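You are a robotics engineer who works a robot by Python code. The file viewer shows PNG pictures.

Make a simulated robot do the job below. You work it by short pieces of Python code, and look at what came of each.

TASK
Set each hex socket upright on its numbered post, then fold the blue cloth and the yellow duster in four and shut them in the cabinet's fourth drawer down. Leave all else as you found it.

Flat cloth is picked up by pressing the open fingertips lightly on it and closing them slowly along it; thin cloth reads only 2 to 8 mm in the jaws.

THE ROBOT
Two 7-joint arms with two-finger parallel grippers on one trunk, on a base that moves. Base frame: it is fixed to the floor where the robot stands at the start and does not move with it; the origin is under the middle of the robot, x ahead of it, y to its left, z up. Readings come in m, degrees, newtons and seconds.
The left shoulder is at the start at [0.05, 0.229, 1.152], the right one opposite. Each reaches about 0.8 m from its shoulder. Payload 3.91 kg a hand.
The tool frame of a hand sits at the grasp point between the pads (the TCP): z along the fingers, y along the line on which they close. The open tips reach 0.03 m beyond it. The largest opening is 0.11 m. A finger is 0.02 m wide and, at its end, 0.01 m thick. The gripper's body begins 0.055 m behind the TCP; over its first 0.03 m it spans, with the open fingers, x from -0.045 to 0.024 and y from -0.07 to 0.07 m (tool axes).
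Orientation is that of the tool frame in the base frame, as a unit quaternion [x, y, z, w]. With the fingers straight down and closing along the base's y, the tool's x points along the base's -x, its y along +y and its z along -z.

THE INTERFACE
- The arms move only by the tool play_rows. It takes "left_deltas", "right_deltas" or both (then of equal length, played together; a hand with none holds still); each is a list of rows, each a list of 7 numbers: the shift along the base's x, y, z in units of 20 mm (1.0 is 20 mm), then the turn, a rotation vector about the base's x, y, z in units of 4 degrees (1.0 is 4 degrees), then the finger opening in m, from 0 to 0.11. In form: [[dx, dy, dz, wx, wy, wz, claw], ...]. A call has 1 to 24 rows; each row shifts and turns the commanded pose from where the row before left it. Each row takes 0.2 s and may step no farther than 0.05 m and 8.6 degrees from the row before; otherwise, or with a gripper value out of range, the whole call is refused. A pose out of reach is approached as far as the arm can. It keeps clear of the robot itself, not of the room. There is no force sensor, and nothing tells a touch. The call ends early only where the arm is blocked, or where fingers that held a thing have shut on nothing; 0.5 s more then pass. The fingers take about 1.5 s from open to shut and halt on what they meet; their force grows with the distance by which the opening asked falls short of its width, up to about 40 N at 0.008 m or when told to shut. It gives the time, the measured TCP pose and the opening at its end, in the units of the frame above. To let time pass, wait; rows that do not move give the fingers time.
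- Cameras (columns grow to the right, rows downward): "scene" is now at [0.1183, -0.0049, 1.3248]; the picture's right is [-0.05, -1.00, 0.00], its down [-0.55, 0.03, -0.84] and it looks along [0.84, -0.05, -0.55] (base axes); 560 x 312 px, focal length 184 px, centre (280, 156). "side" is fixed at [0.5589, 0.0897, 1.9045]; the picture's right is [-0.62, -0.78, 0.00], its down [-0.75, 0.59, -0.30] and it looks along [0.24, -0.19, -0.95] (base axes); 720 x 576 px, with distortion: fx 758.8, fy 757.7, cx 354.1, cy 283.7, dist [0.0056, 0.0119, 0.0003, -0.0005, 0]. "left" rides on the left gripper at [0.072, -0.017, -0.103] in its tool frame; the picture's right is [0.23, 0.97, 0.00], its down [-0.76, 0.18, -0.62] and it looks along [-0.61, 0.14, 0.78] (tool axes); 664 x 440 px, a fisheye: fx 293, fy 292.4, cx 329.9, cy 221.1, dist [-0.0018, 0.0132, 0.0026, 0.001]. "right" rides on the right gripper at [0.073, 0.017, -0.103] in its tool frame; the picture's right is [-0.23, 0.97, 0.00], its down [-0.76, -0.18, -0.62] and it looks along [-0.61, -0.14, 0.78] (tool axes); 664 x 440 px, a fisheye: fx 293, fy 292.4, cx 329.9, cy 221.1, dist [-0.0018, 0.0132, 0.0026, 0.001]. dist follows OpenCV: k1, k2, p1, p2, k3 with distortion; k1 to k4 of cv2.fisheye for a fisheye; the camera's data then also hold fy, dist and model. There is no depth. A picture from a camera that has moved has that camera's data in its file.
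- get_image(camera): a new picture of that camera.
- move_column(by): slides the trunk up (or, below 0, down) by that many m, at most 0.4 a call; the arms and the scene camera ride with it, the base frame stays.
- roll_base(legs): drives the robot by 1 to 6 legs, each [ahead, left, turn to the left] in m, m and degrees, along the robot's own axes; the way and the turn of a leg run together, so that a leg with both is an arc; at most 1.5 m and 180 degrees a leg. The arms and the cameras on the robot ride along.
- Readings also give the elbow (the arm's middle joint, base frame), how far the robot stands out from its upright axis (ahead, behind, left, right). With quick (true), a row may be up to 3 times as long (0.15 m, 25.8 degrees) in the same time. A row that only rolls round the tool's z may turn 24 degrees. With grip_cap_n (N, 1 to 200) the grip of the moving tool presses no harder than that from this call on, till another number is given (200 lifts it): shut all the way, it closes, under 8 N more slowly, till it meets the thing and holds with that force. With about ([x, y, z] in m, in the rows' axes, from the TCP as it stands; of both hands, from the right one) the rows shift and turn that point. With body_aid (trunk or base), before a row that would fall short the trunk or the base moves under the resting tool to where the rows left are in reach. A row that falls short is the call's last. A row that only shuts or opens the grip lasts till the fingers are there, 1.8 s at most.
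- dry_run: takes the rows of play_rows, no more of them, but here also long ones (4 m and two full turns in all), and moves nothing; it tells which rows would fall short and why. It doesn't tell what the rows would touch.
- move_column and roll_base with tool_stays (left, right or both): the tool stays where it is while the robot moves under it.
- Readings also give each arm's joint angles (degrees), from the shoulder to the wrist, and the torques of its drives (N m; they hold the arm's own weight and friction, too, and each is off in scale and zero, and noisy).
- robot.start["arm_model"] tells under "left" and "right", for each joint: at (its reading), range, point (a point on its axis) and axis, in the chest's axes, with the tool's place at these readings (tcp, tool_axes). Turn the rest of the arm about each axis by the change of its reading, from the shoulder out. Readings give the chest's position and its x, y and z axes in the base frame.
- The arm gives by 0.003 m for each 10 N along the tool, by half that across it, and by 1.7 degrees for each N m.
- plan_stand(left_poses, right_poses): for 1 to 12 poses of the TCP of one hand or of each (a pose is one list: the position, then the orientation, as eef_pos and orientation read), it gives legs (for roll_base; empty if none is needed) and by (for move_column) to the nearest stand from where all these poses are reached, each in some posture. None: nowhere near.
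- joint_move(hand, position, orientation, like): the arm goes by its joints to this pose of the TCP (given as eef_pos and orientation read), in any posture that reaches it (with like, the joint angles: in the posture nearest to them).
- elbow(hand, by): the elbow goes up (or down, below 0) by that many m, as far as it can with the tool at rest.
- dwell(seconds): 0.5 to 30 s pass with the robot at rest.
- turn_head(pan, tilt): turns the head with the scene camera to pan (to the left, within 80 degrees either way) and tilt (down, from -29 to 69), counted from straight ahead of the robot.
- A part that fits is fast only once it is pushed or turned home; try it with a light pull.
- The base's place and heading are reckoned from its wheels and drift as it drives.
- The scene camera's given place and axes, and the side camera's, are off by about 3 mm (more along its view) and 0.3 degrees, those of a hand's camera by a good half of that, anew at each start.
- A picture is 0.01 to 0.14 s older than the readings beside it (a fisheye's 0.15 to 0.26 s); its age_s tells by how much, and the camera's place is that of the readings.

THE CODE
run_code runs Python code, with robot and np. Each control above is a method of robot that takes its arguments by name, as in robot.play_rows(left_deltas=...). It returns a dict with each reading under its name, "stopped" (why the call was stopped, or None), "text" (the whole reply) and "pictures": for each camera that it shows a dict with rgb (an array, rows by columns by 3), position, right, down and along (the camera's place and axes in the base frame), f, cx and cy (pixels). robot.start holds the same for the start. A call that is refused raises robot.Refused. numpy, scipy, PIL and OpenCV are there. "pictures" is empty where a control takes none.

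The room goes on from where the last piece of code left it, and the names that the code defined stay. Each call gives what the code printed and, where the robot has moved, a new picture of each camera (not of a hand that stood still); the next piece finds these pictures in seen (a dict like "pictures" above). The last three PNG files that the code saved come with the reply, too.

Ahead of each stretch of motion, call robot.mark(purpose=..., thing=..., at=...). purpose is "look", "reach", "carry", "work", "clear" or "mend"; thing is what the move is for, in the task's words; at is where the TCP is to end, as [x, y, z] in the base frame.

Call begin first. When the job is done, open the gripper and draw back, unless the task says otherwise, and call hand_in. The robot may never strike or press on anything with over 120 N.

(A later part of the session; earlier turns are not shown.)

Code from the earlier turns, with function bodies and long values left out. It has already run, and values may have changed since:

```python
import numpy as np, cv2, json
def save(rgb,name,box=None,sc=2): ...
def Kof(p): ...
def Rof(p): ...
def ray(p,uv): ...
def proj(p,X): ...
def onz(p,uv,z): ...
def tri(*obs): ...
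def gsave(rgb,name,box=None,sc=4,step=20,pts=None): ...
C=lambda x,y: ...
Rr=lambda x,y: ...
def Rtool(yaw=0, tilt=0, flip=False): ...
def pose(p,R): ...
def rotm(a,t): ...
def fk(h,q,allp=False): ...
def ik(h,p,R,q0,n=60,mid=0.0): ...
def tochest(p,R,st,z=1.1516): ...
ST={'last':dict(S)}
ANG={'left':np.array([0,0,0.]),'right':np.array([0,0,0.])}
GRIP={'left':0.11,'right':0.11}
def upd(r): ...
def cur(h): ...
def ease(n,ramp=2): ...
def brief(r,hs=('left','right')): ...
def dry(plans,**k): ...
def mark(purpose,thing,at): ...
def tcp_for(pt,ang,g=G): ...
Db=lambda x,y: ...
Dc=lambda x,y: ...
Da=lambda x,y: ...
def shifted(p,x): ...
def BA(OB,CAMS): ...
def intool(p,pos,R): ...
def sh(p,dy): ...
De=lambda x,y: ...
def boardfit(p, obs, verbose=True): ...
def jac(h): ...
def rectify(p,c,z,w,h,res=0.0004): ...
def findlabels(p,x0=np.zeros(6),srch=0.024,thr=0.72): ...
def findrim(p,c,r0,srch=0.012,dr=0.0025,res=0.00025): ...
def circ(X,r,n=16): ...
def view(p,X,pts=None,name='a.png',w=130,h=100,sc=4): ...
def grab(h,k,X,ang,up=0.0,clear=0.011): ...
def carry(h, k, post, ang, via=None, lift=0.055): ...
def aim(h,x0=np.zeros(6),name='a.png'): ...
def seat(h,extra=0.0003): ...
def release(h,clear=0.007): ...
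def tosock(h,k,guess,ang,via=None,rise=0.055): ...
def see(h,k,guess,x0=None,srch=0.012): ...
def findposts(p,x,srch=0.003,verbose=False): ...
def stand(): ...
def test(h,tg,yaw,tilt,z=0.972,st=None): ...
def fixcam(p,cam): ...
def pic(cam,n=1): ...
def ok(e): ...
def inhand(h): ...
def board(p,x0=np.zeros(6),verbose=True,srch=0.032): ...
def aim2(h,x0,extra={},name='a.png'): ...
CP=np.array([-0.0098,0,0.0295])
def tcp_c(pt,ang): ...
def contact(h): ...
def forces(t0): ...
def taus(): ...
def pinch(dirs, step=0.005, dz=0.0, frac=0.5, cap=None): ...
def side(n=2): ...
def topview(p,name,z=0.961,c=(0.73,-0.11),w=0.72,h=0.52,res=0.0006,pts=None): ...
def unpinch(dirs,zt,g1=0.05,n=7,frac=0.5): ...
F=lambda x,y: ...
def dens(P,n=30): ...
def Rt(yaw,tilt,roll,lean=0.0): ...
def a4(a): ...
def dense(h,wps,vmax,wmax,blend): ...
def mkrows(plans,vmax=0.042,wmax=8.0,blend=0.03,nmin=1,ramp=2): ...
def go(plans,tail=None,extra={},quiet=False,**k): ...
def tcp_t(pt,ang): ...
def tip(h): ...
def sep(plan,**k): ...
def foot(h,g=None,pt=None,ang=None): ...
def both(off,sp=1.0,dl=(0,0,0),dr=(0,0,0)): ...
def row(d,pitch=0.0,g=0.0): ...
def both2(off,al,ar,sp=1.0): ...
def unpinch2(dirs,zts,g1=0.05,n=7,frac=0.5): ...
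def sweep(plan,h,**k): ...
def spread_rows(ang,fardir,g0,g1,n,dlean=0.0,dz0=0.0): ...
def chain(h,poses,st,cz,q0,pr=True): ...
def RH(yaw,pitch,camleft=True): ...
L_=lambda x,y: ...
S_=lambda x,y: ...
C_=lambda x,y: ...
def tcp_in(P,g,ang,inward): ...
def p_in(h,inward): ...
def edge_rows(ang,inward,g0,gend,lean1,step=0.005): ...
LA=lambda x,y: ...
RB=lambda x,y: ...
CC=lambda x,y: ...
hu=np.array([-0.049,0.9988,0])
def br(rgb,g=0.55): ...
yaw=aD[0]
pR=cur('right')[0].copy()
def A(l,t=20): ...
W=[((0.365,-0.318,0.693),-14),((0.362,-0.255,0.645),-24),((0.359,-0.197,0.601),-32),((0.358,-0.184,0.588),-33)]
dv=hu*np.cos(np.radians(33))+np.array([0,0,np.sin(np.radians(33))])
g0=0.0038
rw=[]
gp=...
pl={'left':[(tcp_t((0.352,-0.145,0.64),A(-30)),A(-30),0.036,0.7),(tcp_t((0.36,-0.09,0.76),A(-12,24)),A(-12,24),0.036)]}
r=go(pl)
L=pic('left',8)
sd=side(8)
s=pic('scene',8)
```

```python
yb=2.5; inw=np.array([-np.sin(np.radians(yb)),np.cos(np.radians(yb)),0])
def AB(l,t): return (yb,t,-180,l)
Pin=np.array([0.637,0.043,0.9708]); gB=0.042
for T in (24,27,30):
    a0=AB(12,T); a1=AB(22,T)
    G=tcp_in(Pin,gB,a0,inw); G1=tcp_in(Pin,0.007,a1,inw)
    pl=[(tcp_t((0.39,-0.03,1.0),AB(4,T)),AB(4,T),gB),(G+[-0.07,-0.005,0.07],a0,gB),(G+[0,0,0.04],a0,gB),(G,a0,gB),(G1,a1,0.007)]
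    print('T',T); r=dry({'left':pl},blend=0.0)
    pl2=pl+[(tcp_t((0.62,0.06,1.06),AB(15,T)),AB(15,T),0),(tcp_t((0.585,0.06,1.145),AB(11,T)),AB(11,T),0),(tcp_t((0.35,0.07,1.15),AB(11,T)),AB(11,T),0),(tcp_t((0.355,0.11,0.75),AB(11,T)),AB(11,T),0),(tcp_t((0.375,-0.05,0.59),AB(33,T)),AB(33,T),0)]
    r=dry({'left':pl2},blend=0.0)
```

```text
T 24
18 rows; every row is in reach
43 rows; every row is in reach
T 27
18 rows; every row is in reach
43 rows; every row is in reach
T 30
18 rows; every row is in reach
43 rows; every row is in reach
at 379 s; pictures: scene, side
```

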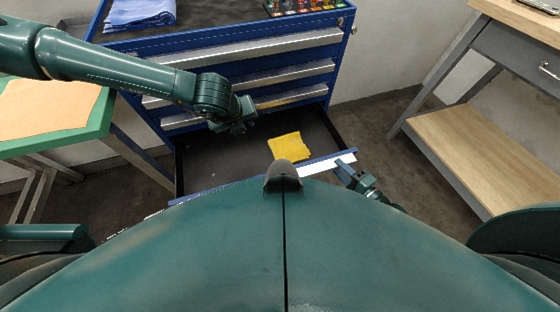

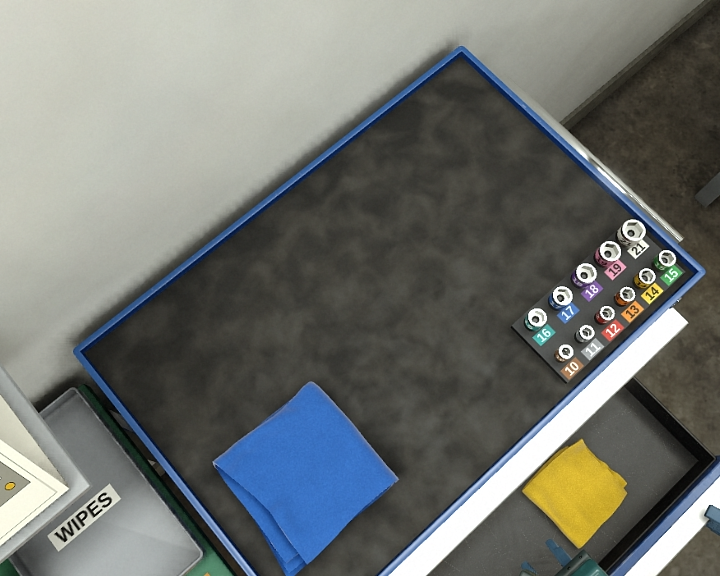

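```python
T=27; a0=AB(12,T); G=tcp_in(Pin,gB,a0,inw)
pl={'left':[(tcp_t((0.39,-0.035,1.02),AB(4,T)),AB(4,T),gB),(G+[-0.06,-0.004,0.075],a0,gB),(G+[0,-0.002,0.038],a0,gB,0.6)]}
sw=sweep(pl,'left',blend=0.06); print(np.array([p+R@[0,0,0.0295] for p,R,g in sw]).round(3))
mark('reach','blue cloth',G)
r=go(pl,blend=0.06)
print(ST['last']['chest position'],cur('right')[0]-pR)
L=pic('left',4); sd=side(4); s=pic('scene',4)
F=foot('left',gB,G+Rt(*a0)@CP,a0); print(np.array(F))
gsave(L['rgb'],'a.png',(130,0,560,280),3,20,pts=proj(L,F))
topview(L,'b.png',0.972,(0.64,0.06),0.24,0.24,0.0003,pts=F)
gsave(s['rgb'],'c.png',(90,0,230,60),9,10,pts=proj(s,F))
```

```text
[[ 0.362 -0.087  0.773]
 [ 0.365 -0.082  0.8  ]
 [ 0.37  -0.073  0.839]
 [ 0.374 -0.065  0.878]
 [ 0.378 -0.057  0.918]
 [ 0.383 -0.048  0.958]
 [ 0.394 -0.039  0.995]
 [ 0.423 -0.027  1.021]
 [ 0.461 -0.016  1.029]
 [ 0.5   -0.005  1.034]
 [ 0.538  0.005  1.039]
 [ 0.574  0.013  1.04 ]
 [ 0.604  0.018  1.034]
 [ 0.626  0.019  1.022]
 [ 0.64   0.02   1.013]
 [ 0.647  0.02   1.009]]
left 16 rows; off mm [ 0.1  0.2 -0.9] deg [-0.12  0.1   0.14]
t 382.9 stopped: None
  left [0.6336 0.0141 1.0336] gap 0.0416 q [ 111.   13. -113.   30.  -89.   82.   30.] tau [18.22  0.57  2.2  -2.52 -0.37 -0.4   0.07]
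[-0.1149, -0.0699, 1.0404] [0.0005 0.0009 0.0019]
[[ 0.6366  0.0528  0.9729]
 [ 0.637   0.043   0.9708]
 [ 0.6388  0.002   0.9621]
 [ 0.6392 -0.0078  0.96  ]]
at 383 s; pictures: scene, left, side, a.png, b.png, c.png
```

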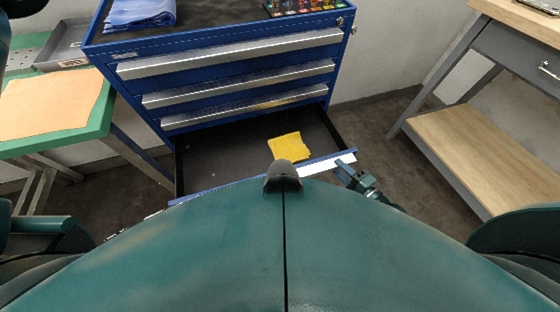

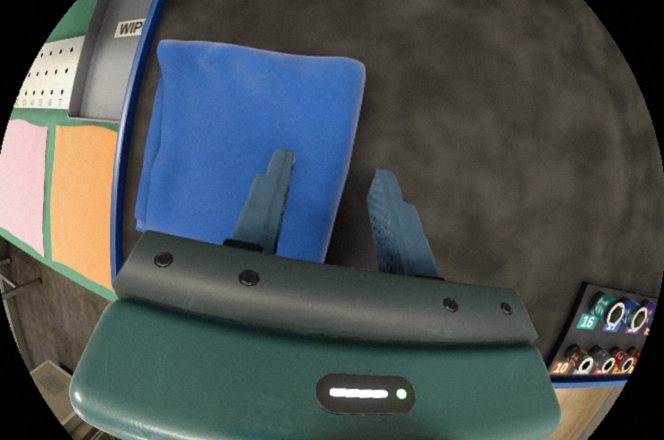

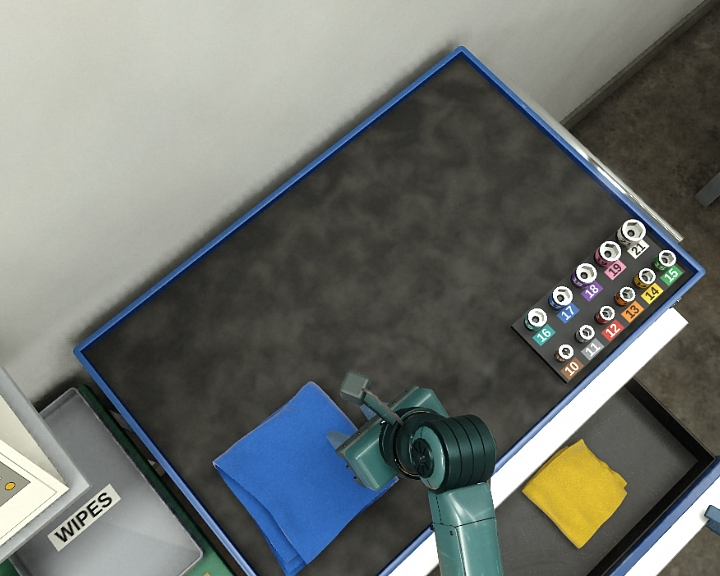

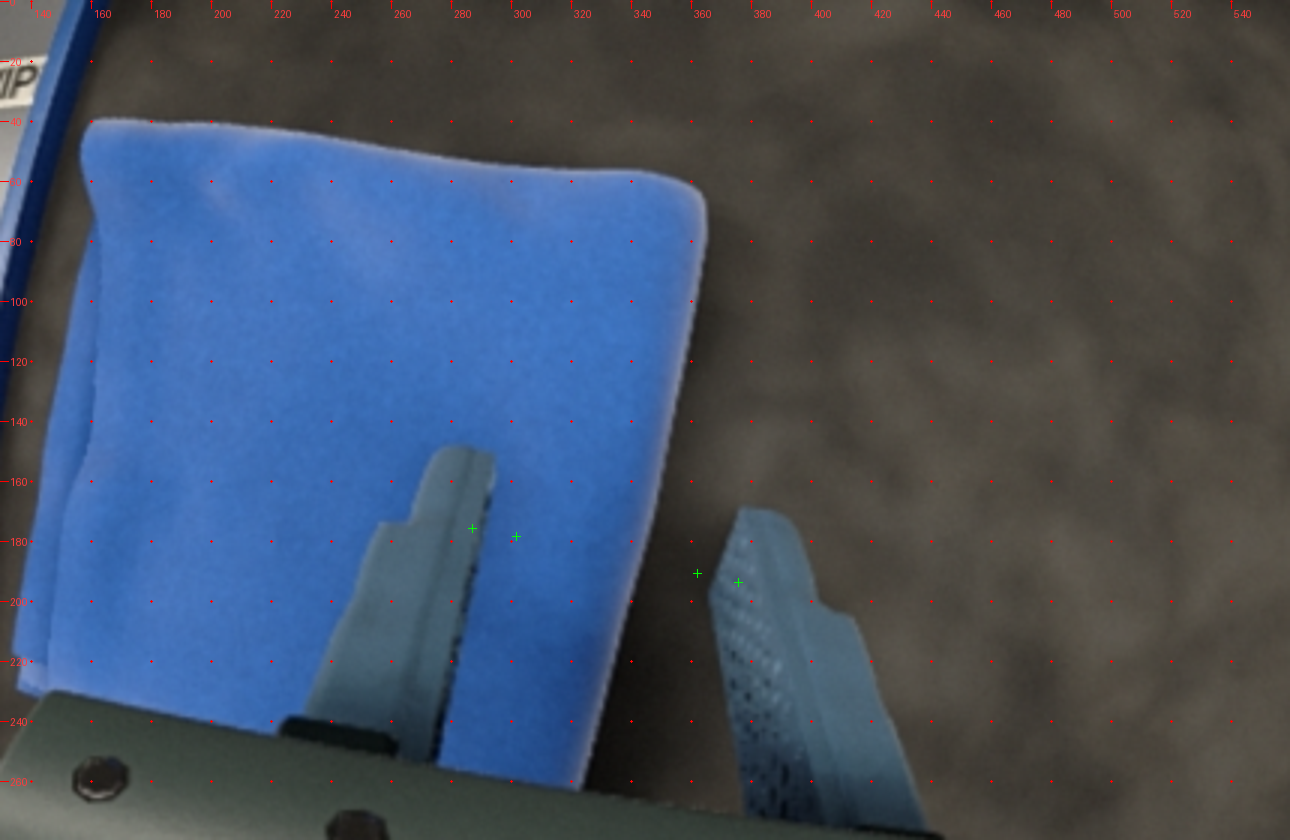

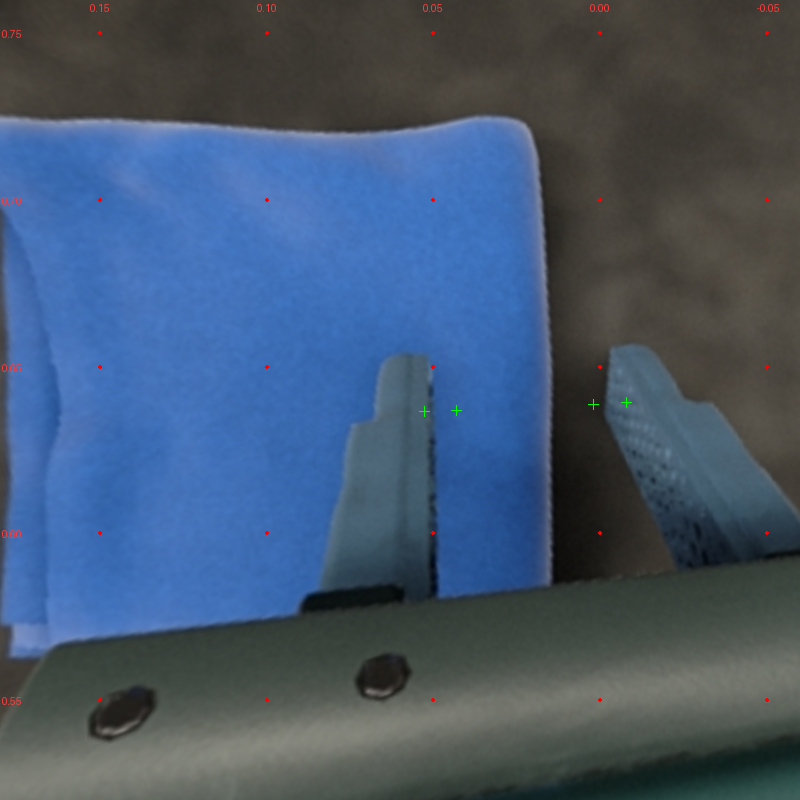

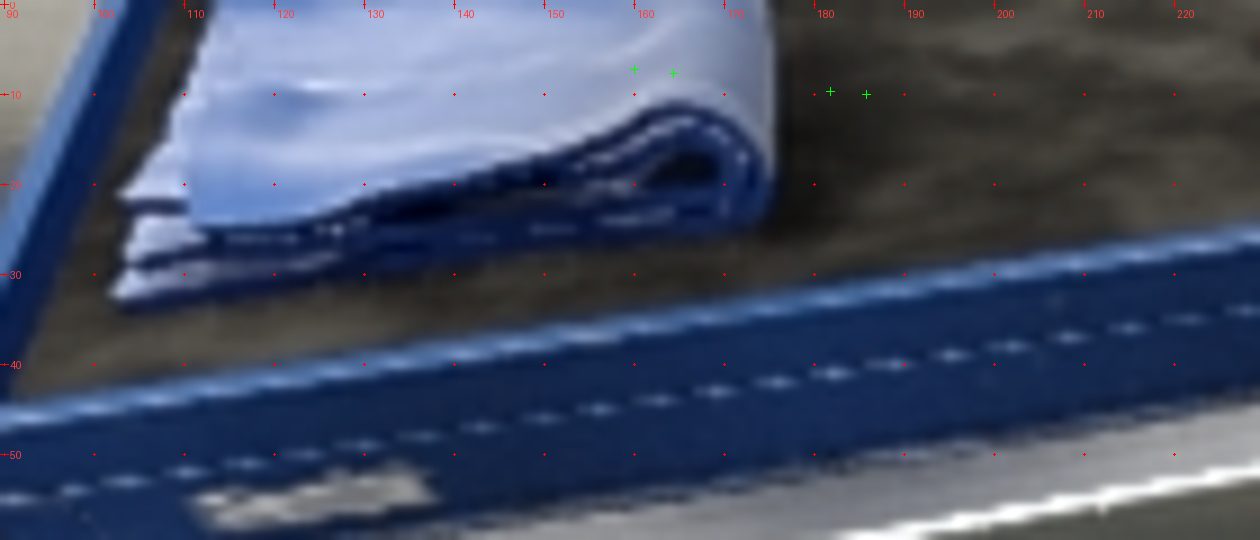

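```python
Pin=np.array([0.639,0.0405,0.9688]); gB=0.04; G=tcp_in(Pin,gB,a0,inw)
tl=taus(); tl={'left':tl['left']}
mark('reach','blue cloth',G)
r=go({'left':[(G,a0,gB)]},vmax=0.012)
print('inner finger',p_in('left',inw),'foot',np.array(foot('left')).round(4)); forces(tl)
L=pic('left',4); s=pic('scene',4)
gsave(L['rgb'],'a.png',(100,0,560,280),3,20)
gsave(s['rgb'],'c.png',(90,0,230,60),9,10)
```

```text
left 6 rows; off mm [-0.4 -0.5  1.4] deg [-0.02 -0.05  0.26]
t 384.7 stopped: None
  left [0.6351 0.0139 0.9961] gap 0.0416 q [ 109.   16. -113.   36.  -90.   79.   35.] tau [16.4   0.69  2.59 -2.54 -0.21 -0.2   0.06]
inner finger [0.6385 0.0408 0.9704] foot [[ 0.638   0.0506  0.9724]
 [ 0.6385  0.0408  0.9704]
 [ 0.6405  0.0002  0.9617]
 [ 0.6409 -0.0096  0.9596]]
left force ~ [-0.5 -0.   2.5] contact pt [0.6395 0.0205 0.966 ]
at 385 s; pictures: scene, left, side, a.png, c.png
```

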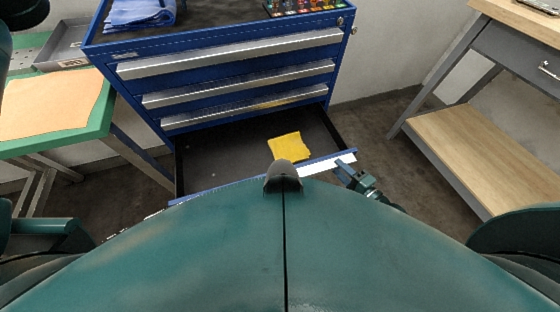

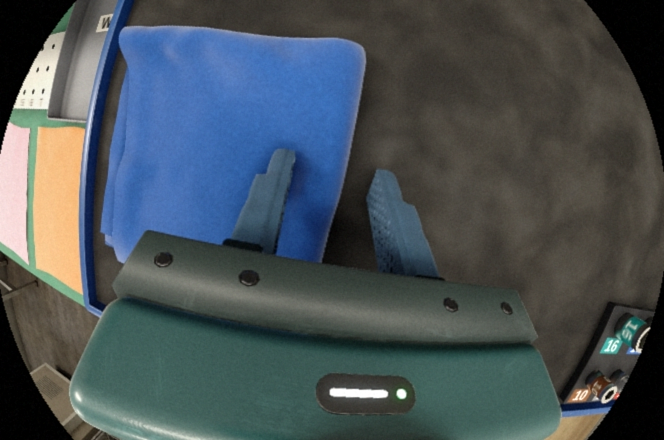

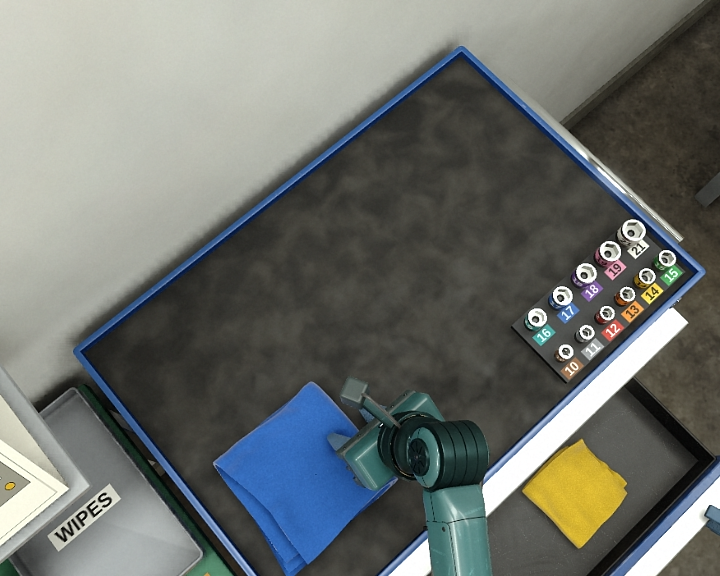

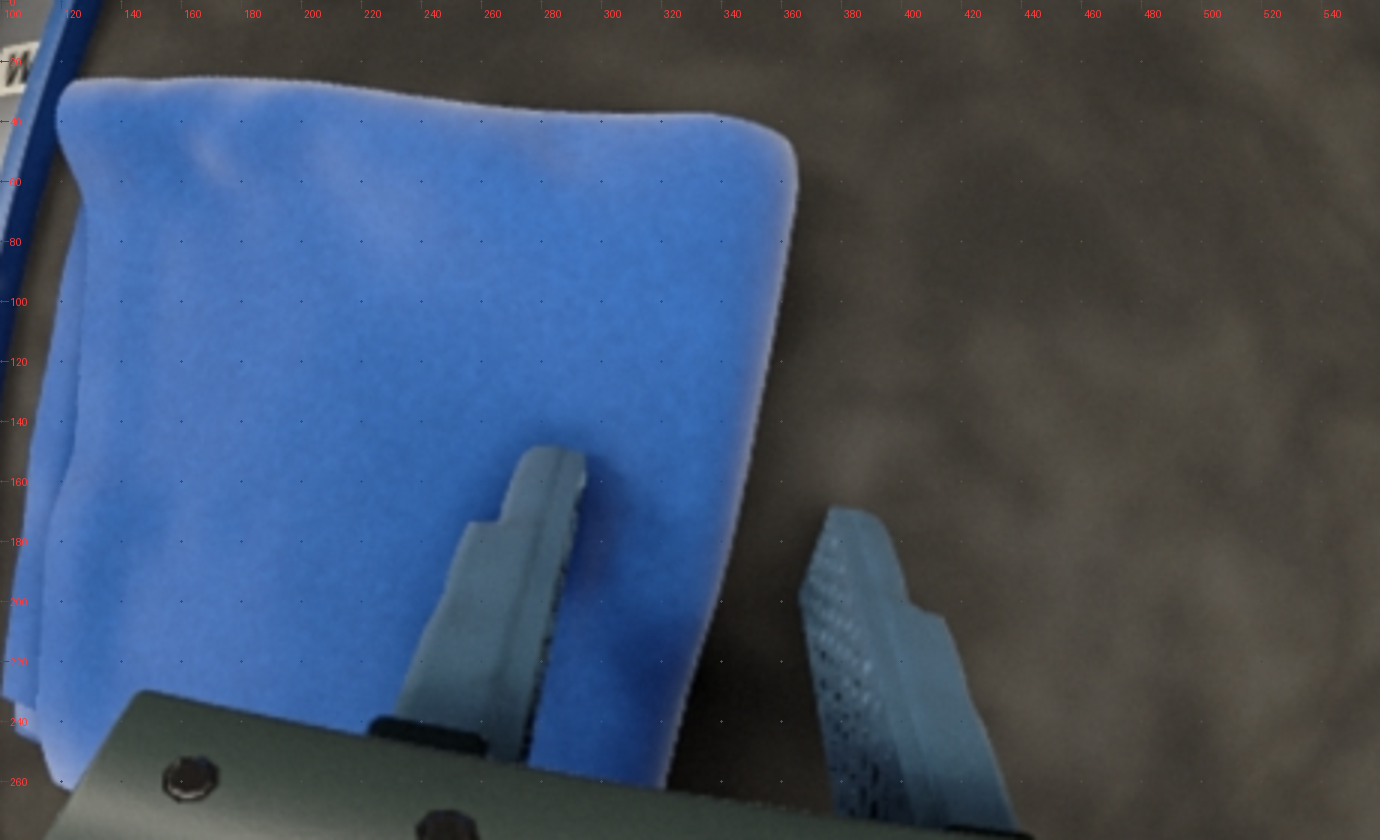

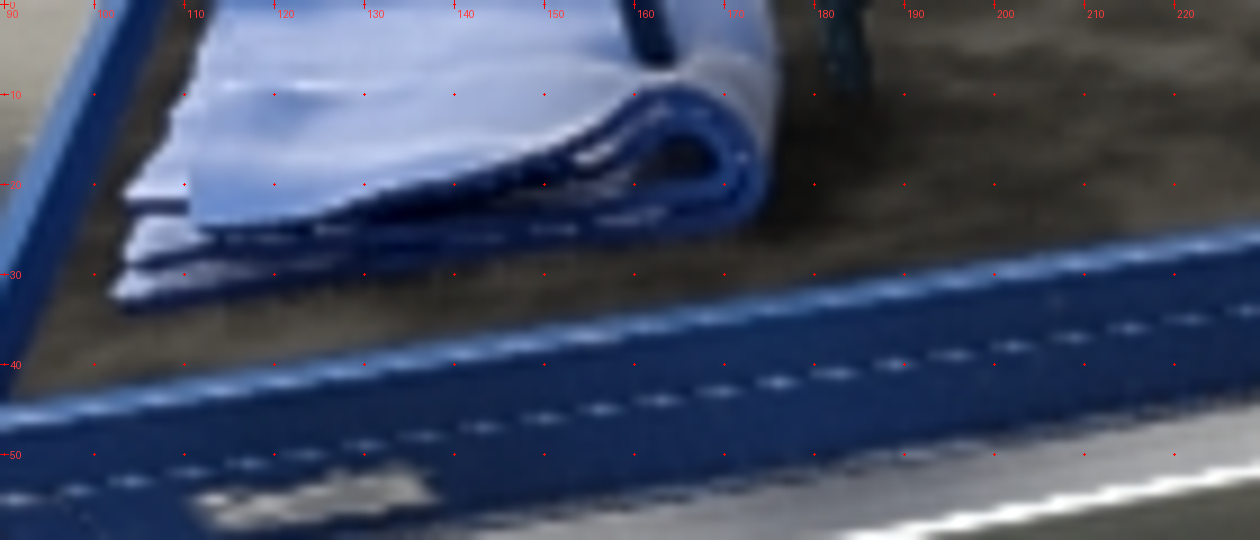

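```python
rw=edge_rows(a0,inw,0.0416,0.0065,23)
print(robot.dry_run(left_deltas=rw)['text'])
r=upd(robot.play_rows(left_deltas=rw,grip_cap_n=20)); ANG['left']=np.array(AB(23,T),float); GRIP['left']=0.0
brief(r,['left']); print('inner finger',p_in('left',inw))
L=pic('left',4); s=pic('scene',4)
gsave(L['rgb'],'a.png',(100,0,560,280),3,20)
gsave(s['rgb'],'c.png',(90,0,230,60),9,10)
```

```text
every row is in reach
t 387.2 stopped: None
  left [0.6345 0.025  0.9977] gap 0.0088 q [ 108.   12. -118.   32.  -94.   83.   31.] tau [16.77  0.66  1.82 -2.8  -0.29  0.1   0.08]
inner finger [0.6385 0.0414 0.9712]
at 387 s; pictures: scene, left, side, a.png, c.png
```

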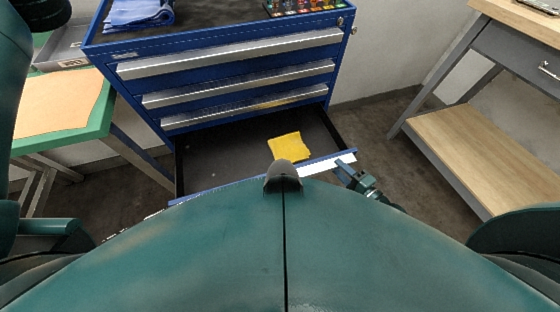

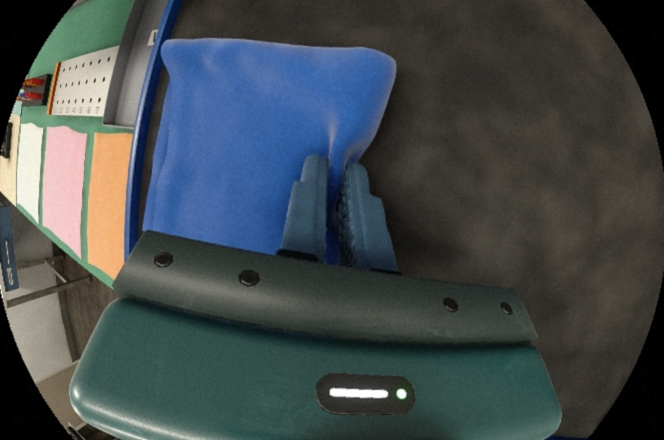

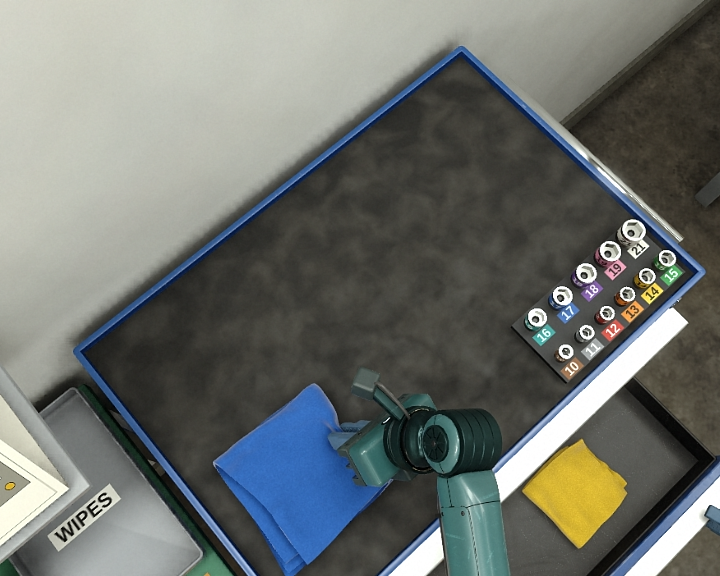

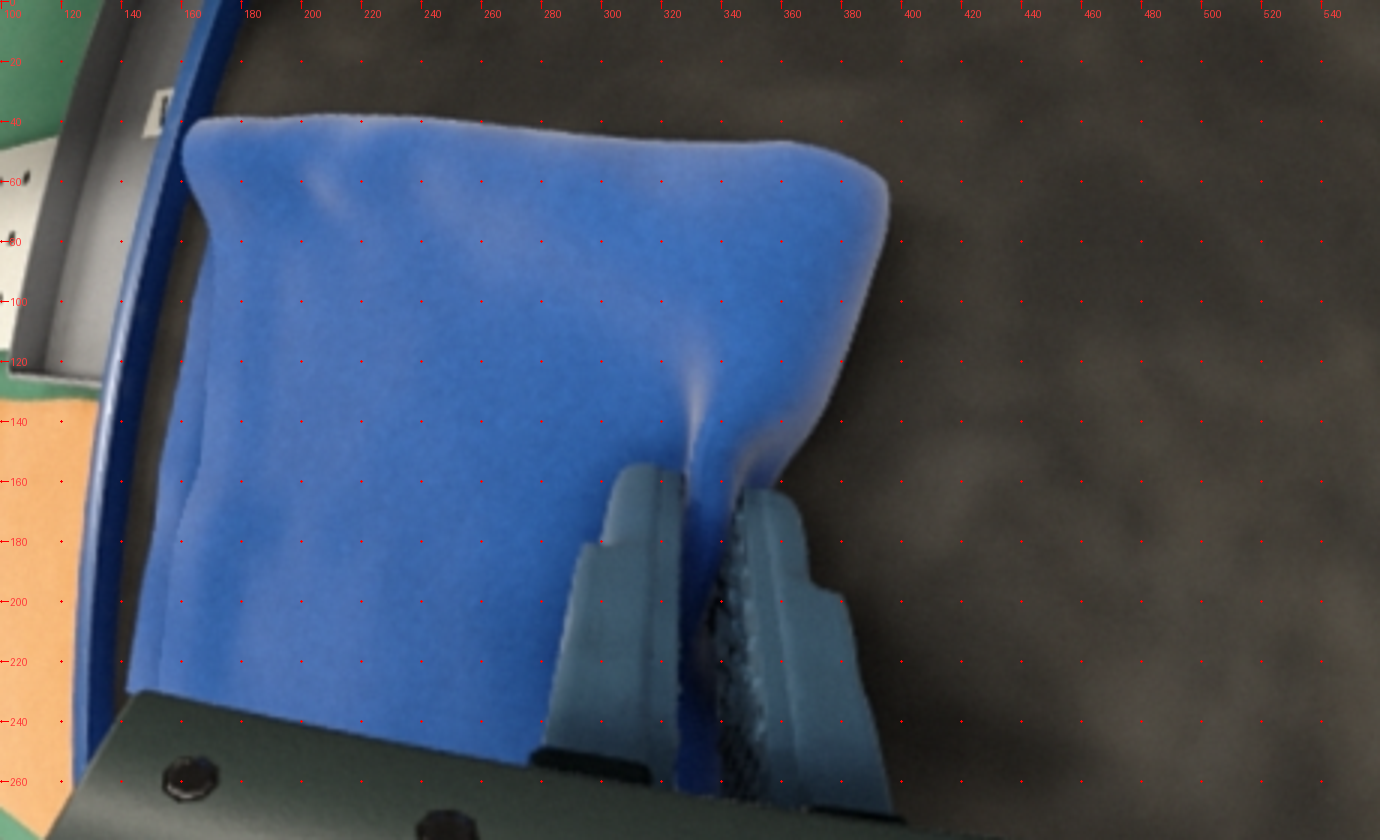

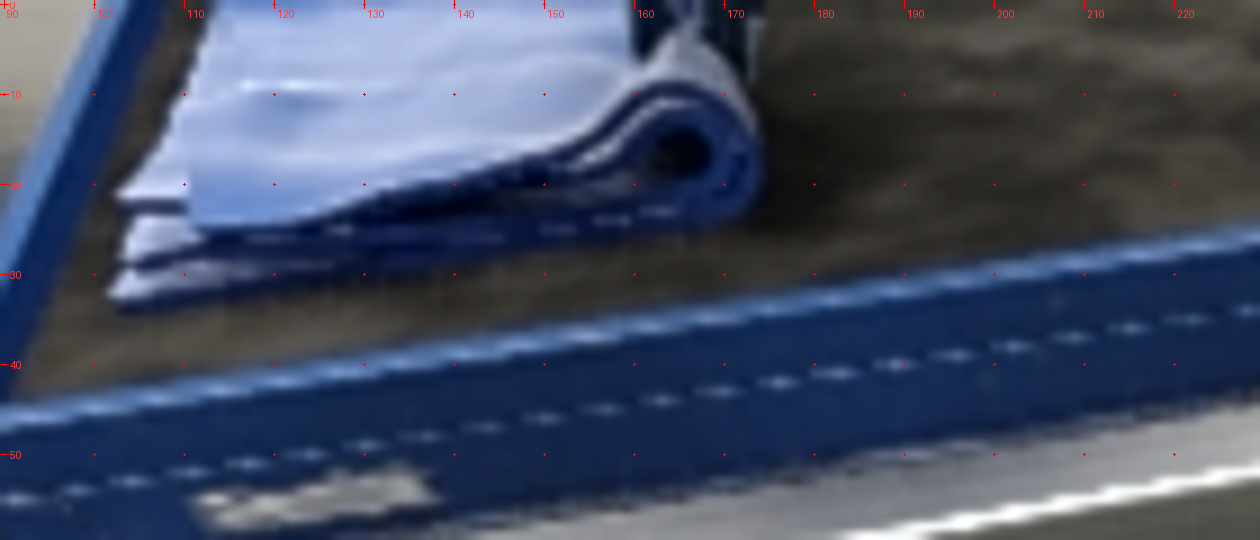

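```python
W=[((0.645,0.043,1.01),20),((0.625,0.06,1.08),15),((0.585,0.065,1.155),11)]
pl={'left':[(tcp_t(p,AB(l,T)),AB(l,T),0.0) for p,l in W]}
r=dry(pl,vmax=0.024)
if 'every row' in r['text']:
    mark('carry','blue cloth',pl['left'][-1][0])
    r=go(pl,vmax=0.024,ramp=3)
    L=pic('left',4); s=pic('scene',4); sd=side(4)
    gsave(L['rgb'],'a.png',(100,0,560,280),3,20)
    gsave(sd['rgb'],'b.png',(200,330,500,576),4,20)
    gsave(s['rgb'],'c.png',(90,0,230,60),9,10)
```

```text
11 rows; every row is in reach
left 12 rows; off mm [ 0.6  0.4 -1.4] deg [-0.03 -0.2   0.  ]
t 390.1 stopped: None
  left [0.5724 0.0598 1.1794] gap 0.0084 q [ 127.   20. -110.   37.  -88.   96.   26.] tau [15.09 -1.43  2.78 -2.7  -0.32 -0.39  0.03]
at 392 s; pictures: scene, left, side, a.png, b.png, c.png
```

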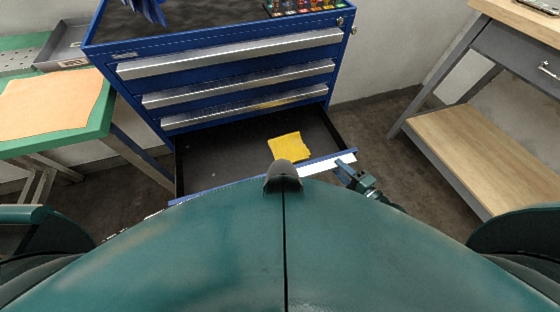

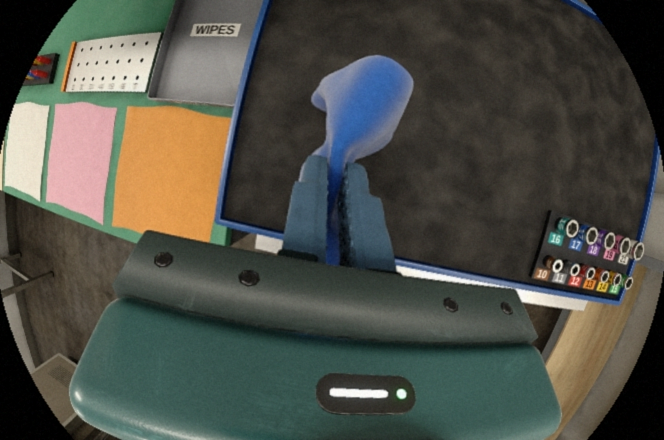

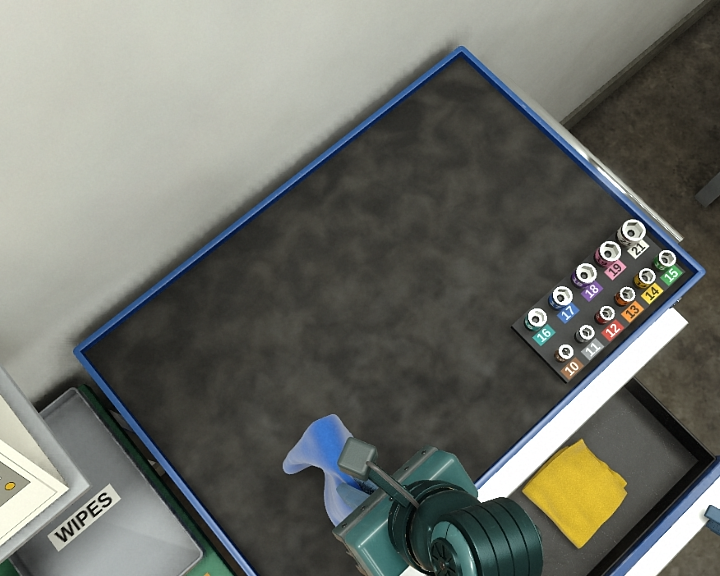

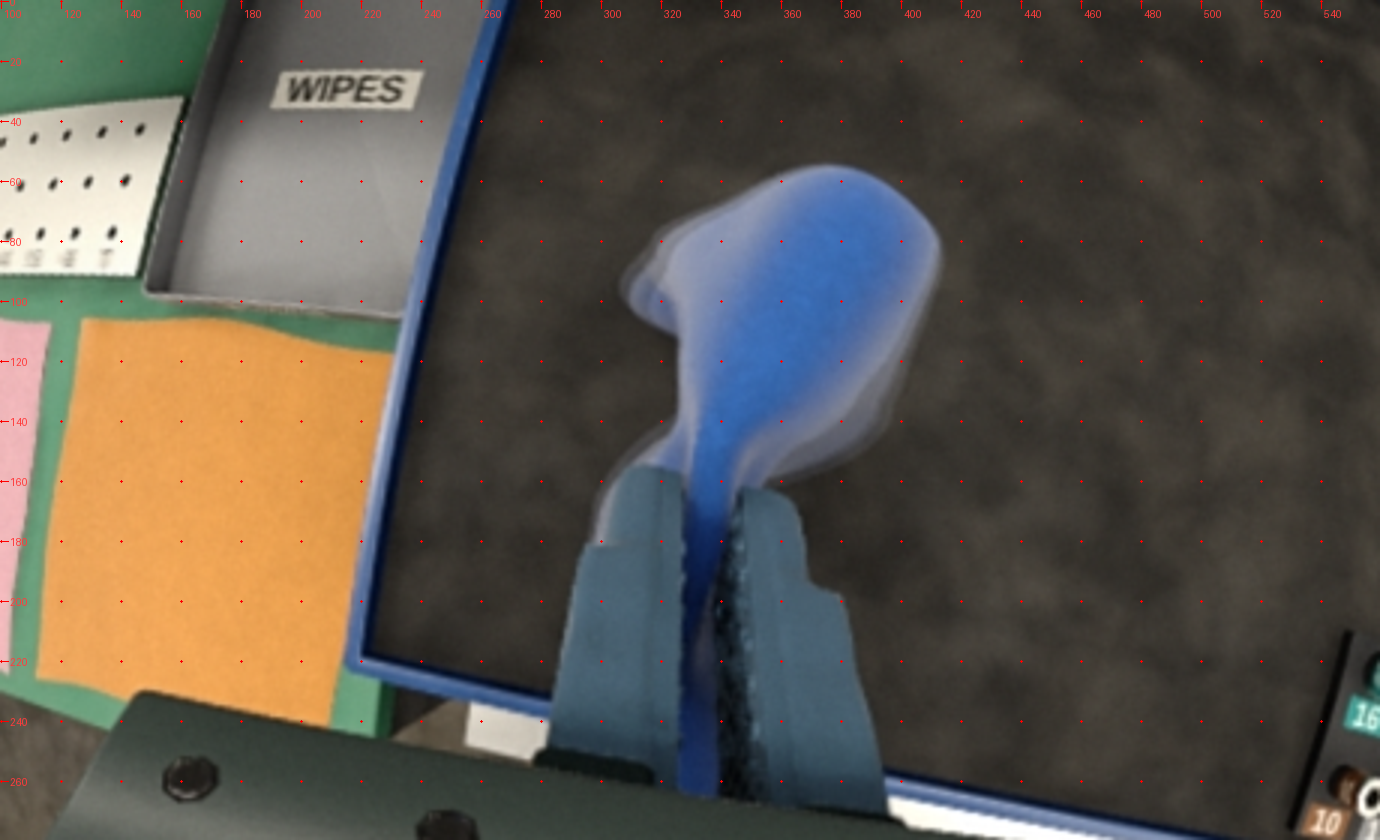

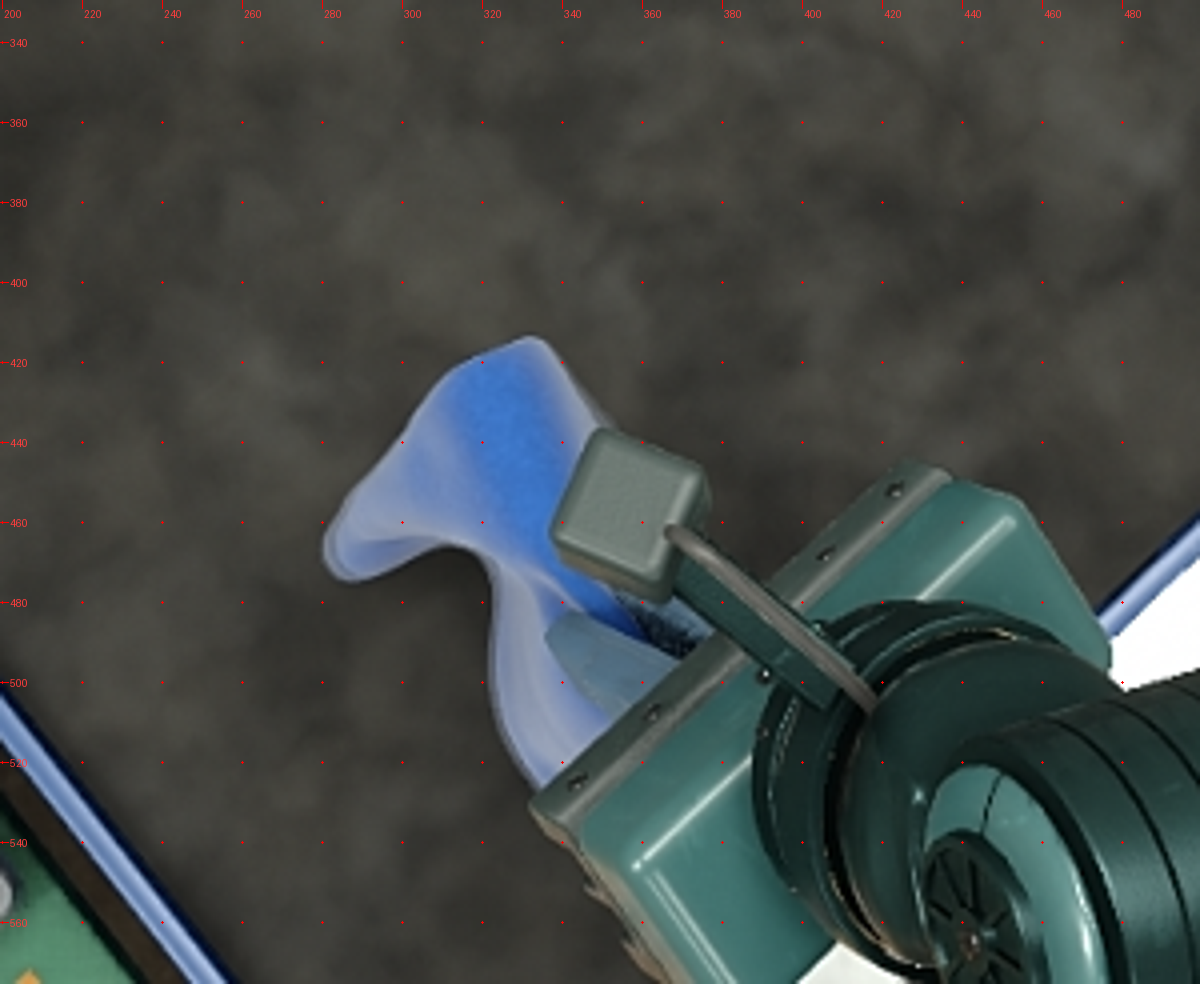

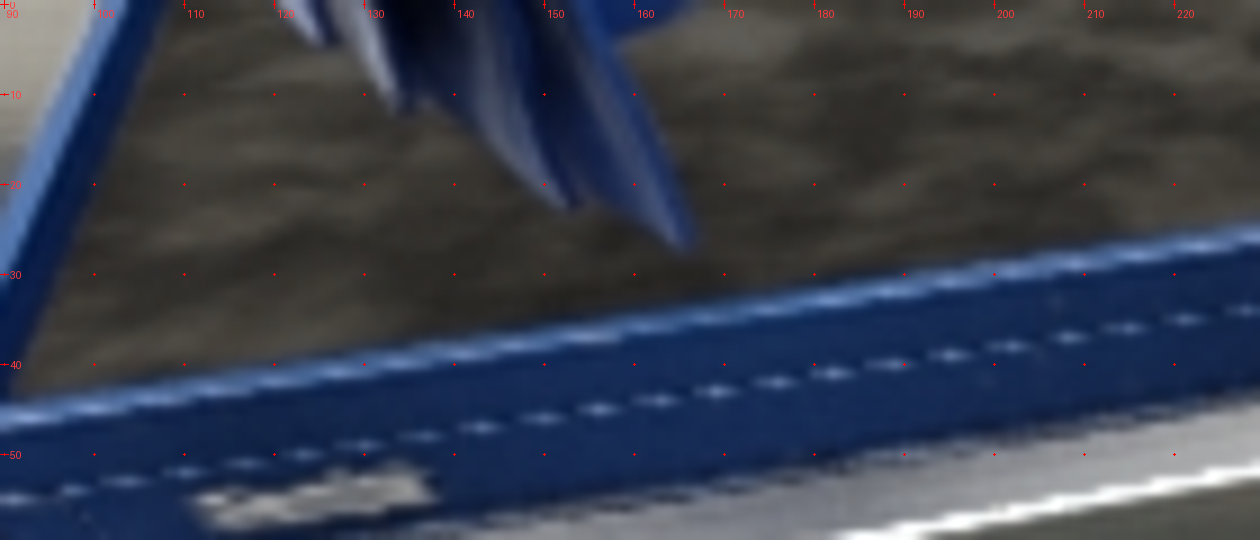

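```python
L=pic('left',3); s=pic('scene',3); sd=side(3)
print('flare',tri((L,(310,98)),(sd,(284,470))),'far spine',tri((L,(385,58)),(sd,(322,416))))
o,d=ray(s,(165,27)); print('low corner',[ (o+d*(x-o[0])/d[0]).round(3) for x in (0.50,0.52,0.54)], tip('left'))
W=[((0.40,0.075,1.16),11,1),((0.352,0.085,1.06),11,1),((0.352,0.095,0.84),11,1),((0.356,0.098,0.77),11,0.6)]
pl={'left':[(tcp_t(p,AB(l,T)),AB(l,T),0.0,v) for p,l,v in W]}
r=dry(pl,vmax=0.034,blend=0.05)
sw=sweep(pl,'left',vmax=0.034,blend=0.05,ramp=3); print(np.array([p+R@[0,0,0.0295] for p,R,g in sw]).round(3))
```

```text
flare (array([0.6495, 0.1152, 1.0266]), array([0.0005, 0.0005])) far spine (array([0.6527, 0.0531, 1.1603]), array([0.0011, 0.0011]))
low corner [array([0.5 , 0.03, 0.98]), array([0.52 , 0.035, 0.972]), array([0.54 , 0.04 , 0.964])] [0.5856 0.0654 1.1536]
21 rows; every row is in reach
[[0.578 0.066 1.154]
 [0.561 0.067 1.154]
 [0.537 0.068 1.155]
 [0.504 0.07  1.156]
 [0.472 0.071 1.158]
 [0.439 0.073 1.158]
 [0.408 0.075 1.149]
 [0.385 0.078 1.127]
 [0.37  0.081 1.098]
 [0.36  0.084 1.067]
 [0.353 0.086 1.035]
 [0.352 0.088 1.003]
 [0.352 0.089 0.97 ]
 [0.352 0.091 0.938]
 [0.352 0.092 0.905]
 [0.352 0.093 0.873]
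 [0.353 0.095 0.844]
 [0.353 0.096 0.82 ]
 [0.354 0.097 0.799]
 [0.355 0.097 0.785]
 [0.356 0.098 0.775]
 [0.356 0.098 0.77 ]]
at 393 s; pictures: scene, side
```

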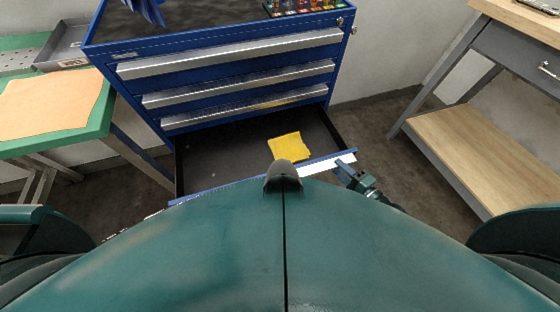

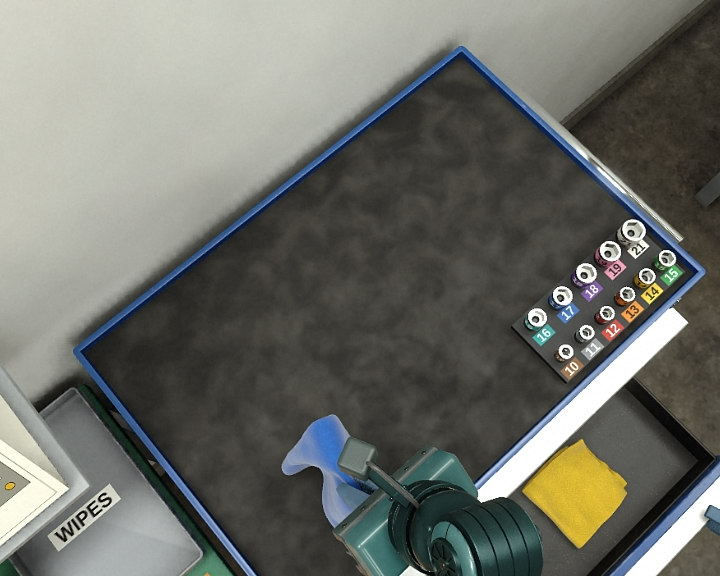

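```python
W=[((0.565,0.067,1.178),11,0.7),((0.40,0.075,1.175),11,1),((0.355,0.085,1.07),11,1),((0.356,0.095,0.85),11,1),((0.362,0.1,0.782),11,0.6)]
pl={'left':[(tcp_t(p,AB(l,T)),AB(l,T),0.0,v) for p,l,v in W]}
r=dry(pl,vmax=0.034,blend=0.05)
if 'every row' in r['text']:
    mark('carry','blue cloth',pl['left'][-1][0])
    r=go(pl,vmax=0.034,blend=0.05,ramp=3)
    print(ST['last']['chest position'],cur('right')[0]-pR,ST['last']['left_elbow'])
    L=pic('left',3); s=pic('scene',3); sd=side(3); Rp=pic('right',3)
    gsave(br(L['rgb'],0.8),'a.png',(100,0,560,280),3,20)
    gsave(br(s['rgb'],0.7),'c.png',(120,60,300,210),7,10)
```

```text
21 rows; every row is in reach
left 22 rows; off mm [ 0.1 -0.1  0.7] deg [-0.14 -0.09 -0.01]
t 397.6 stopped: None
  left [0.3489 0.0943 0.8085] gap 0.0084 q [ 107.   58. -124.  131. -124.   81.   94.] tau [ 9.01 -0.53  4.78 -0.06 -0.46  0.27  0.07]
[-0.1149, -0.0699, 1.0401] [0.0005 0.0009 0.002 ] [0.2291, 0.3369, 1.0821]
at 399 s; pictures: scene, left, side, a.png, c.png
```

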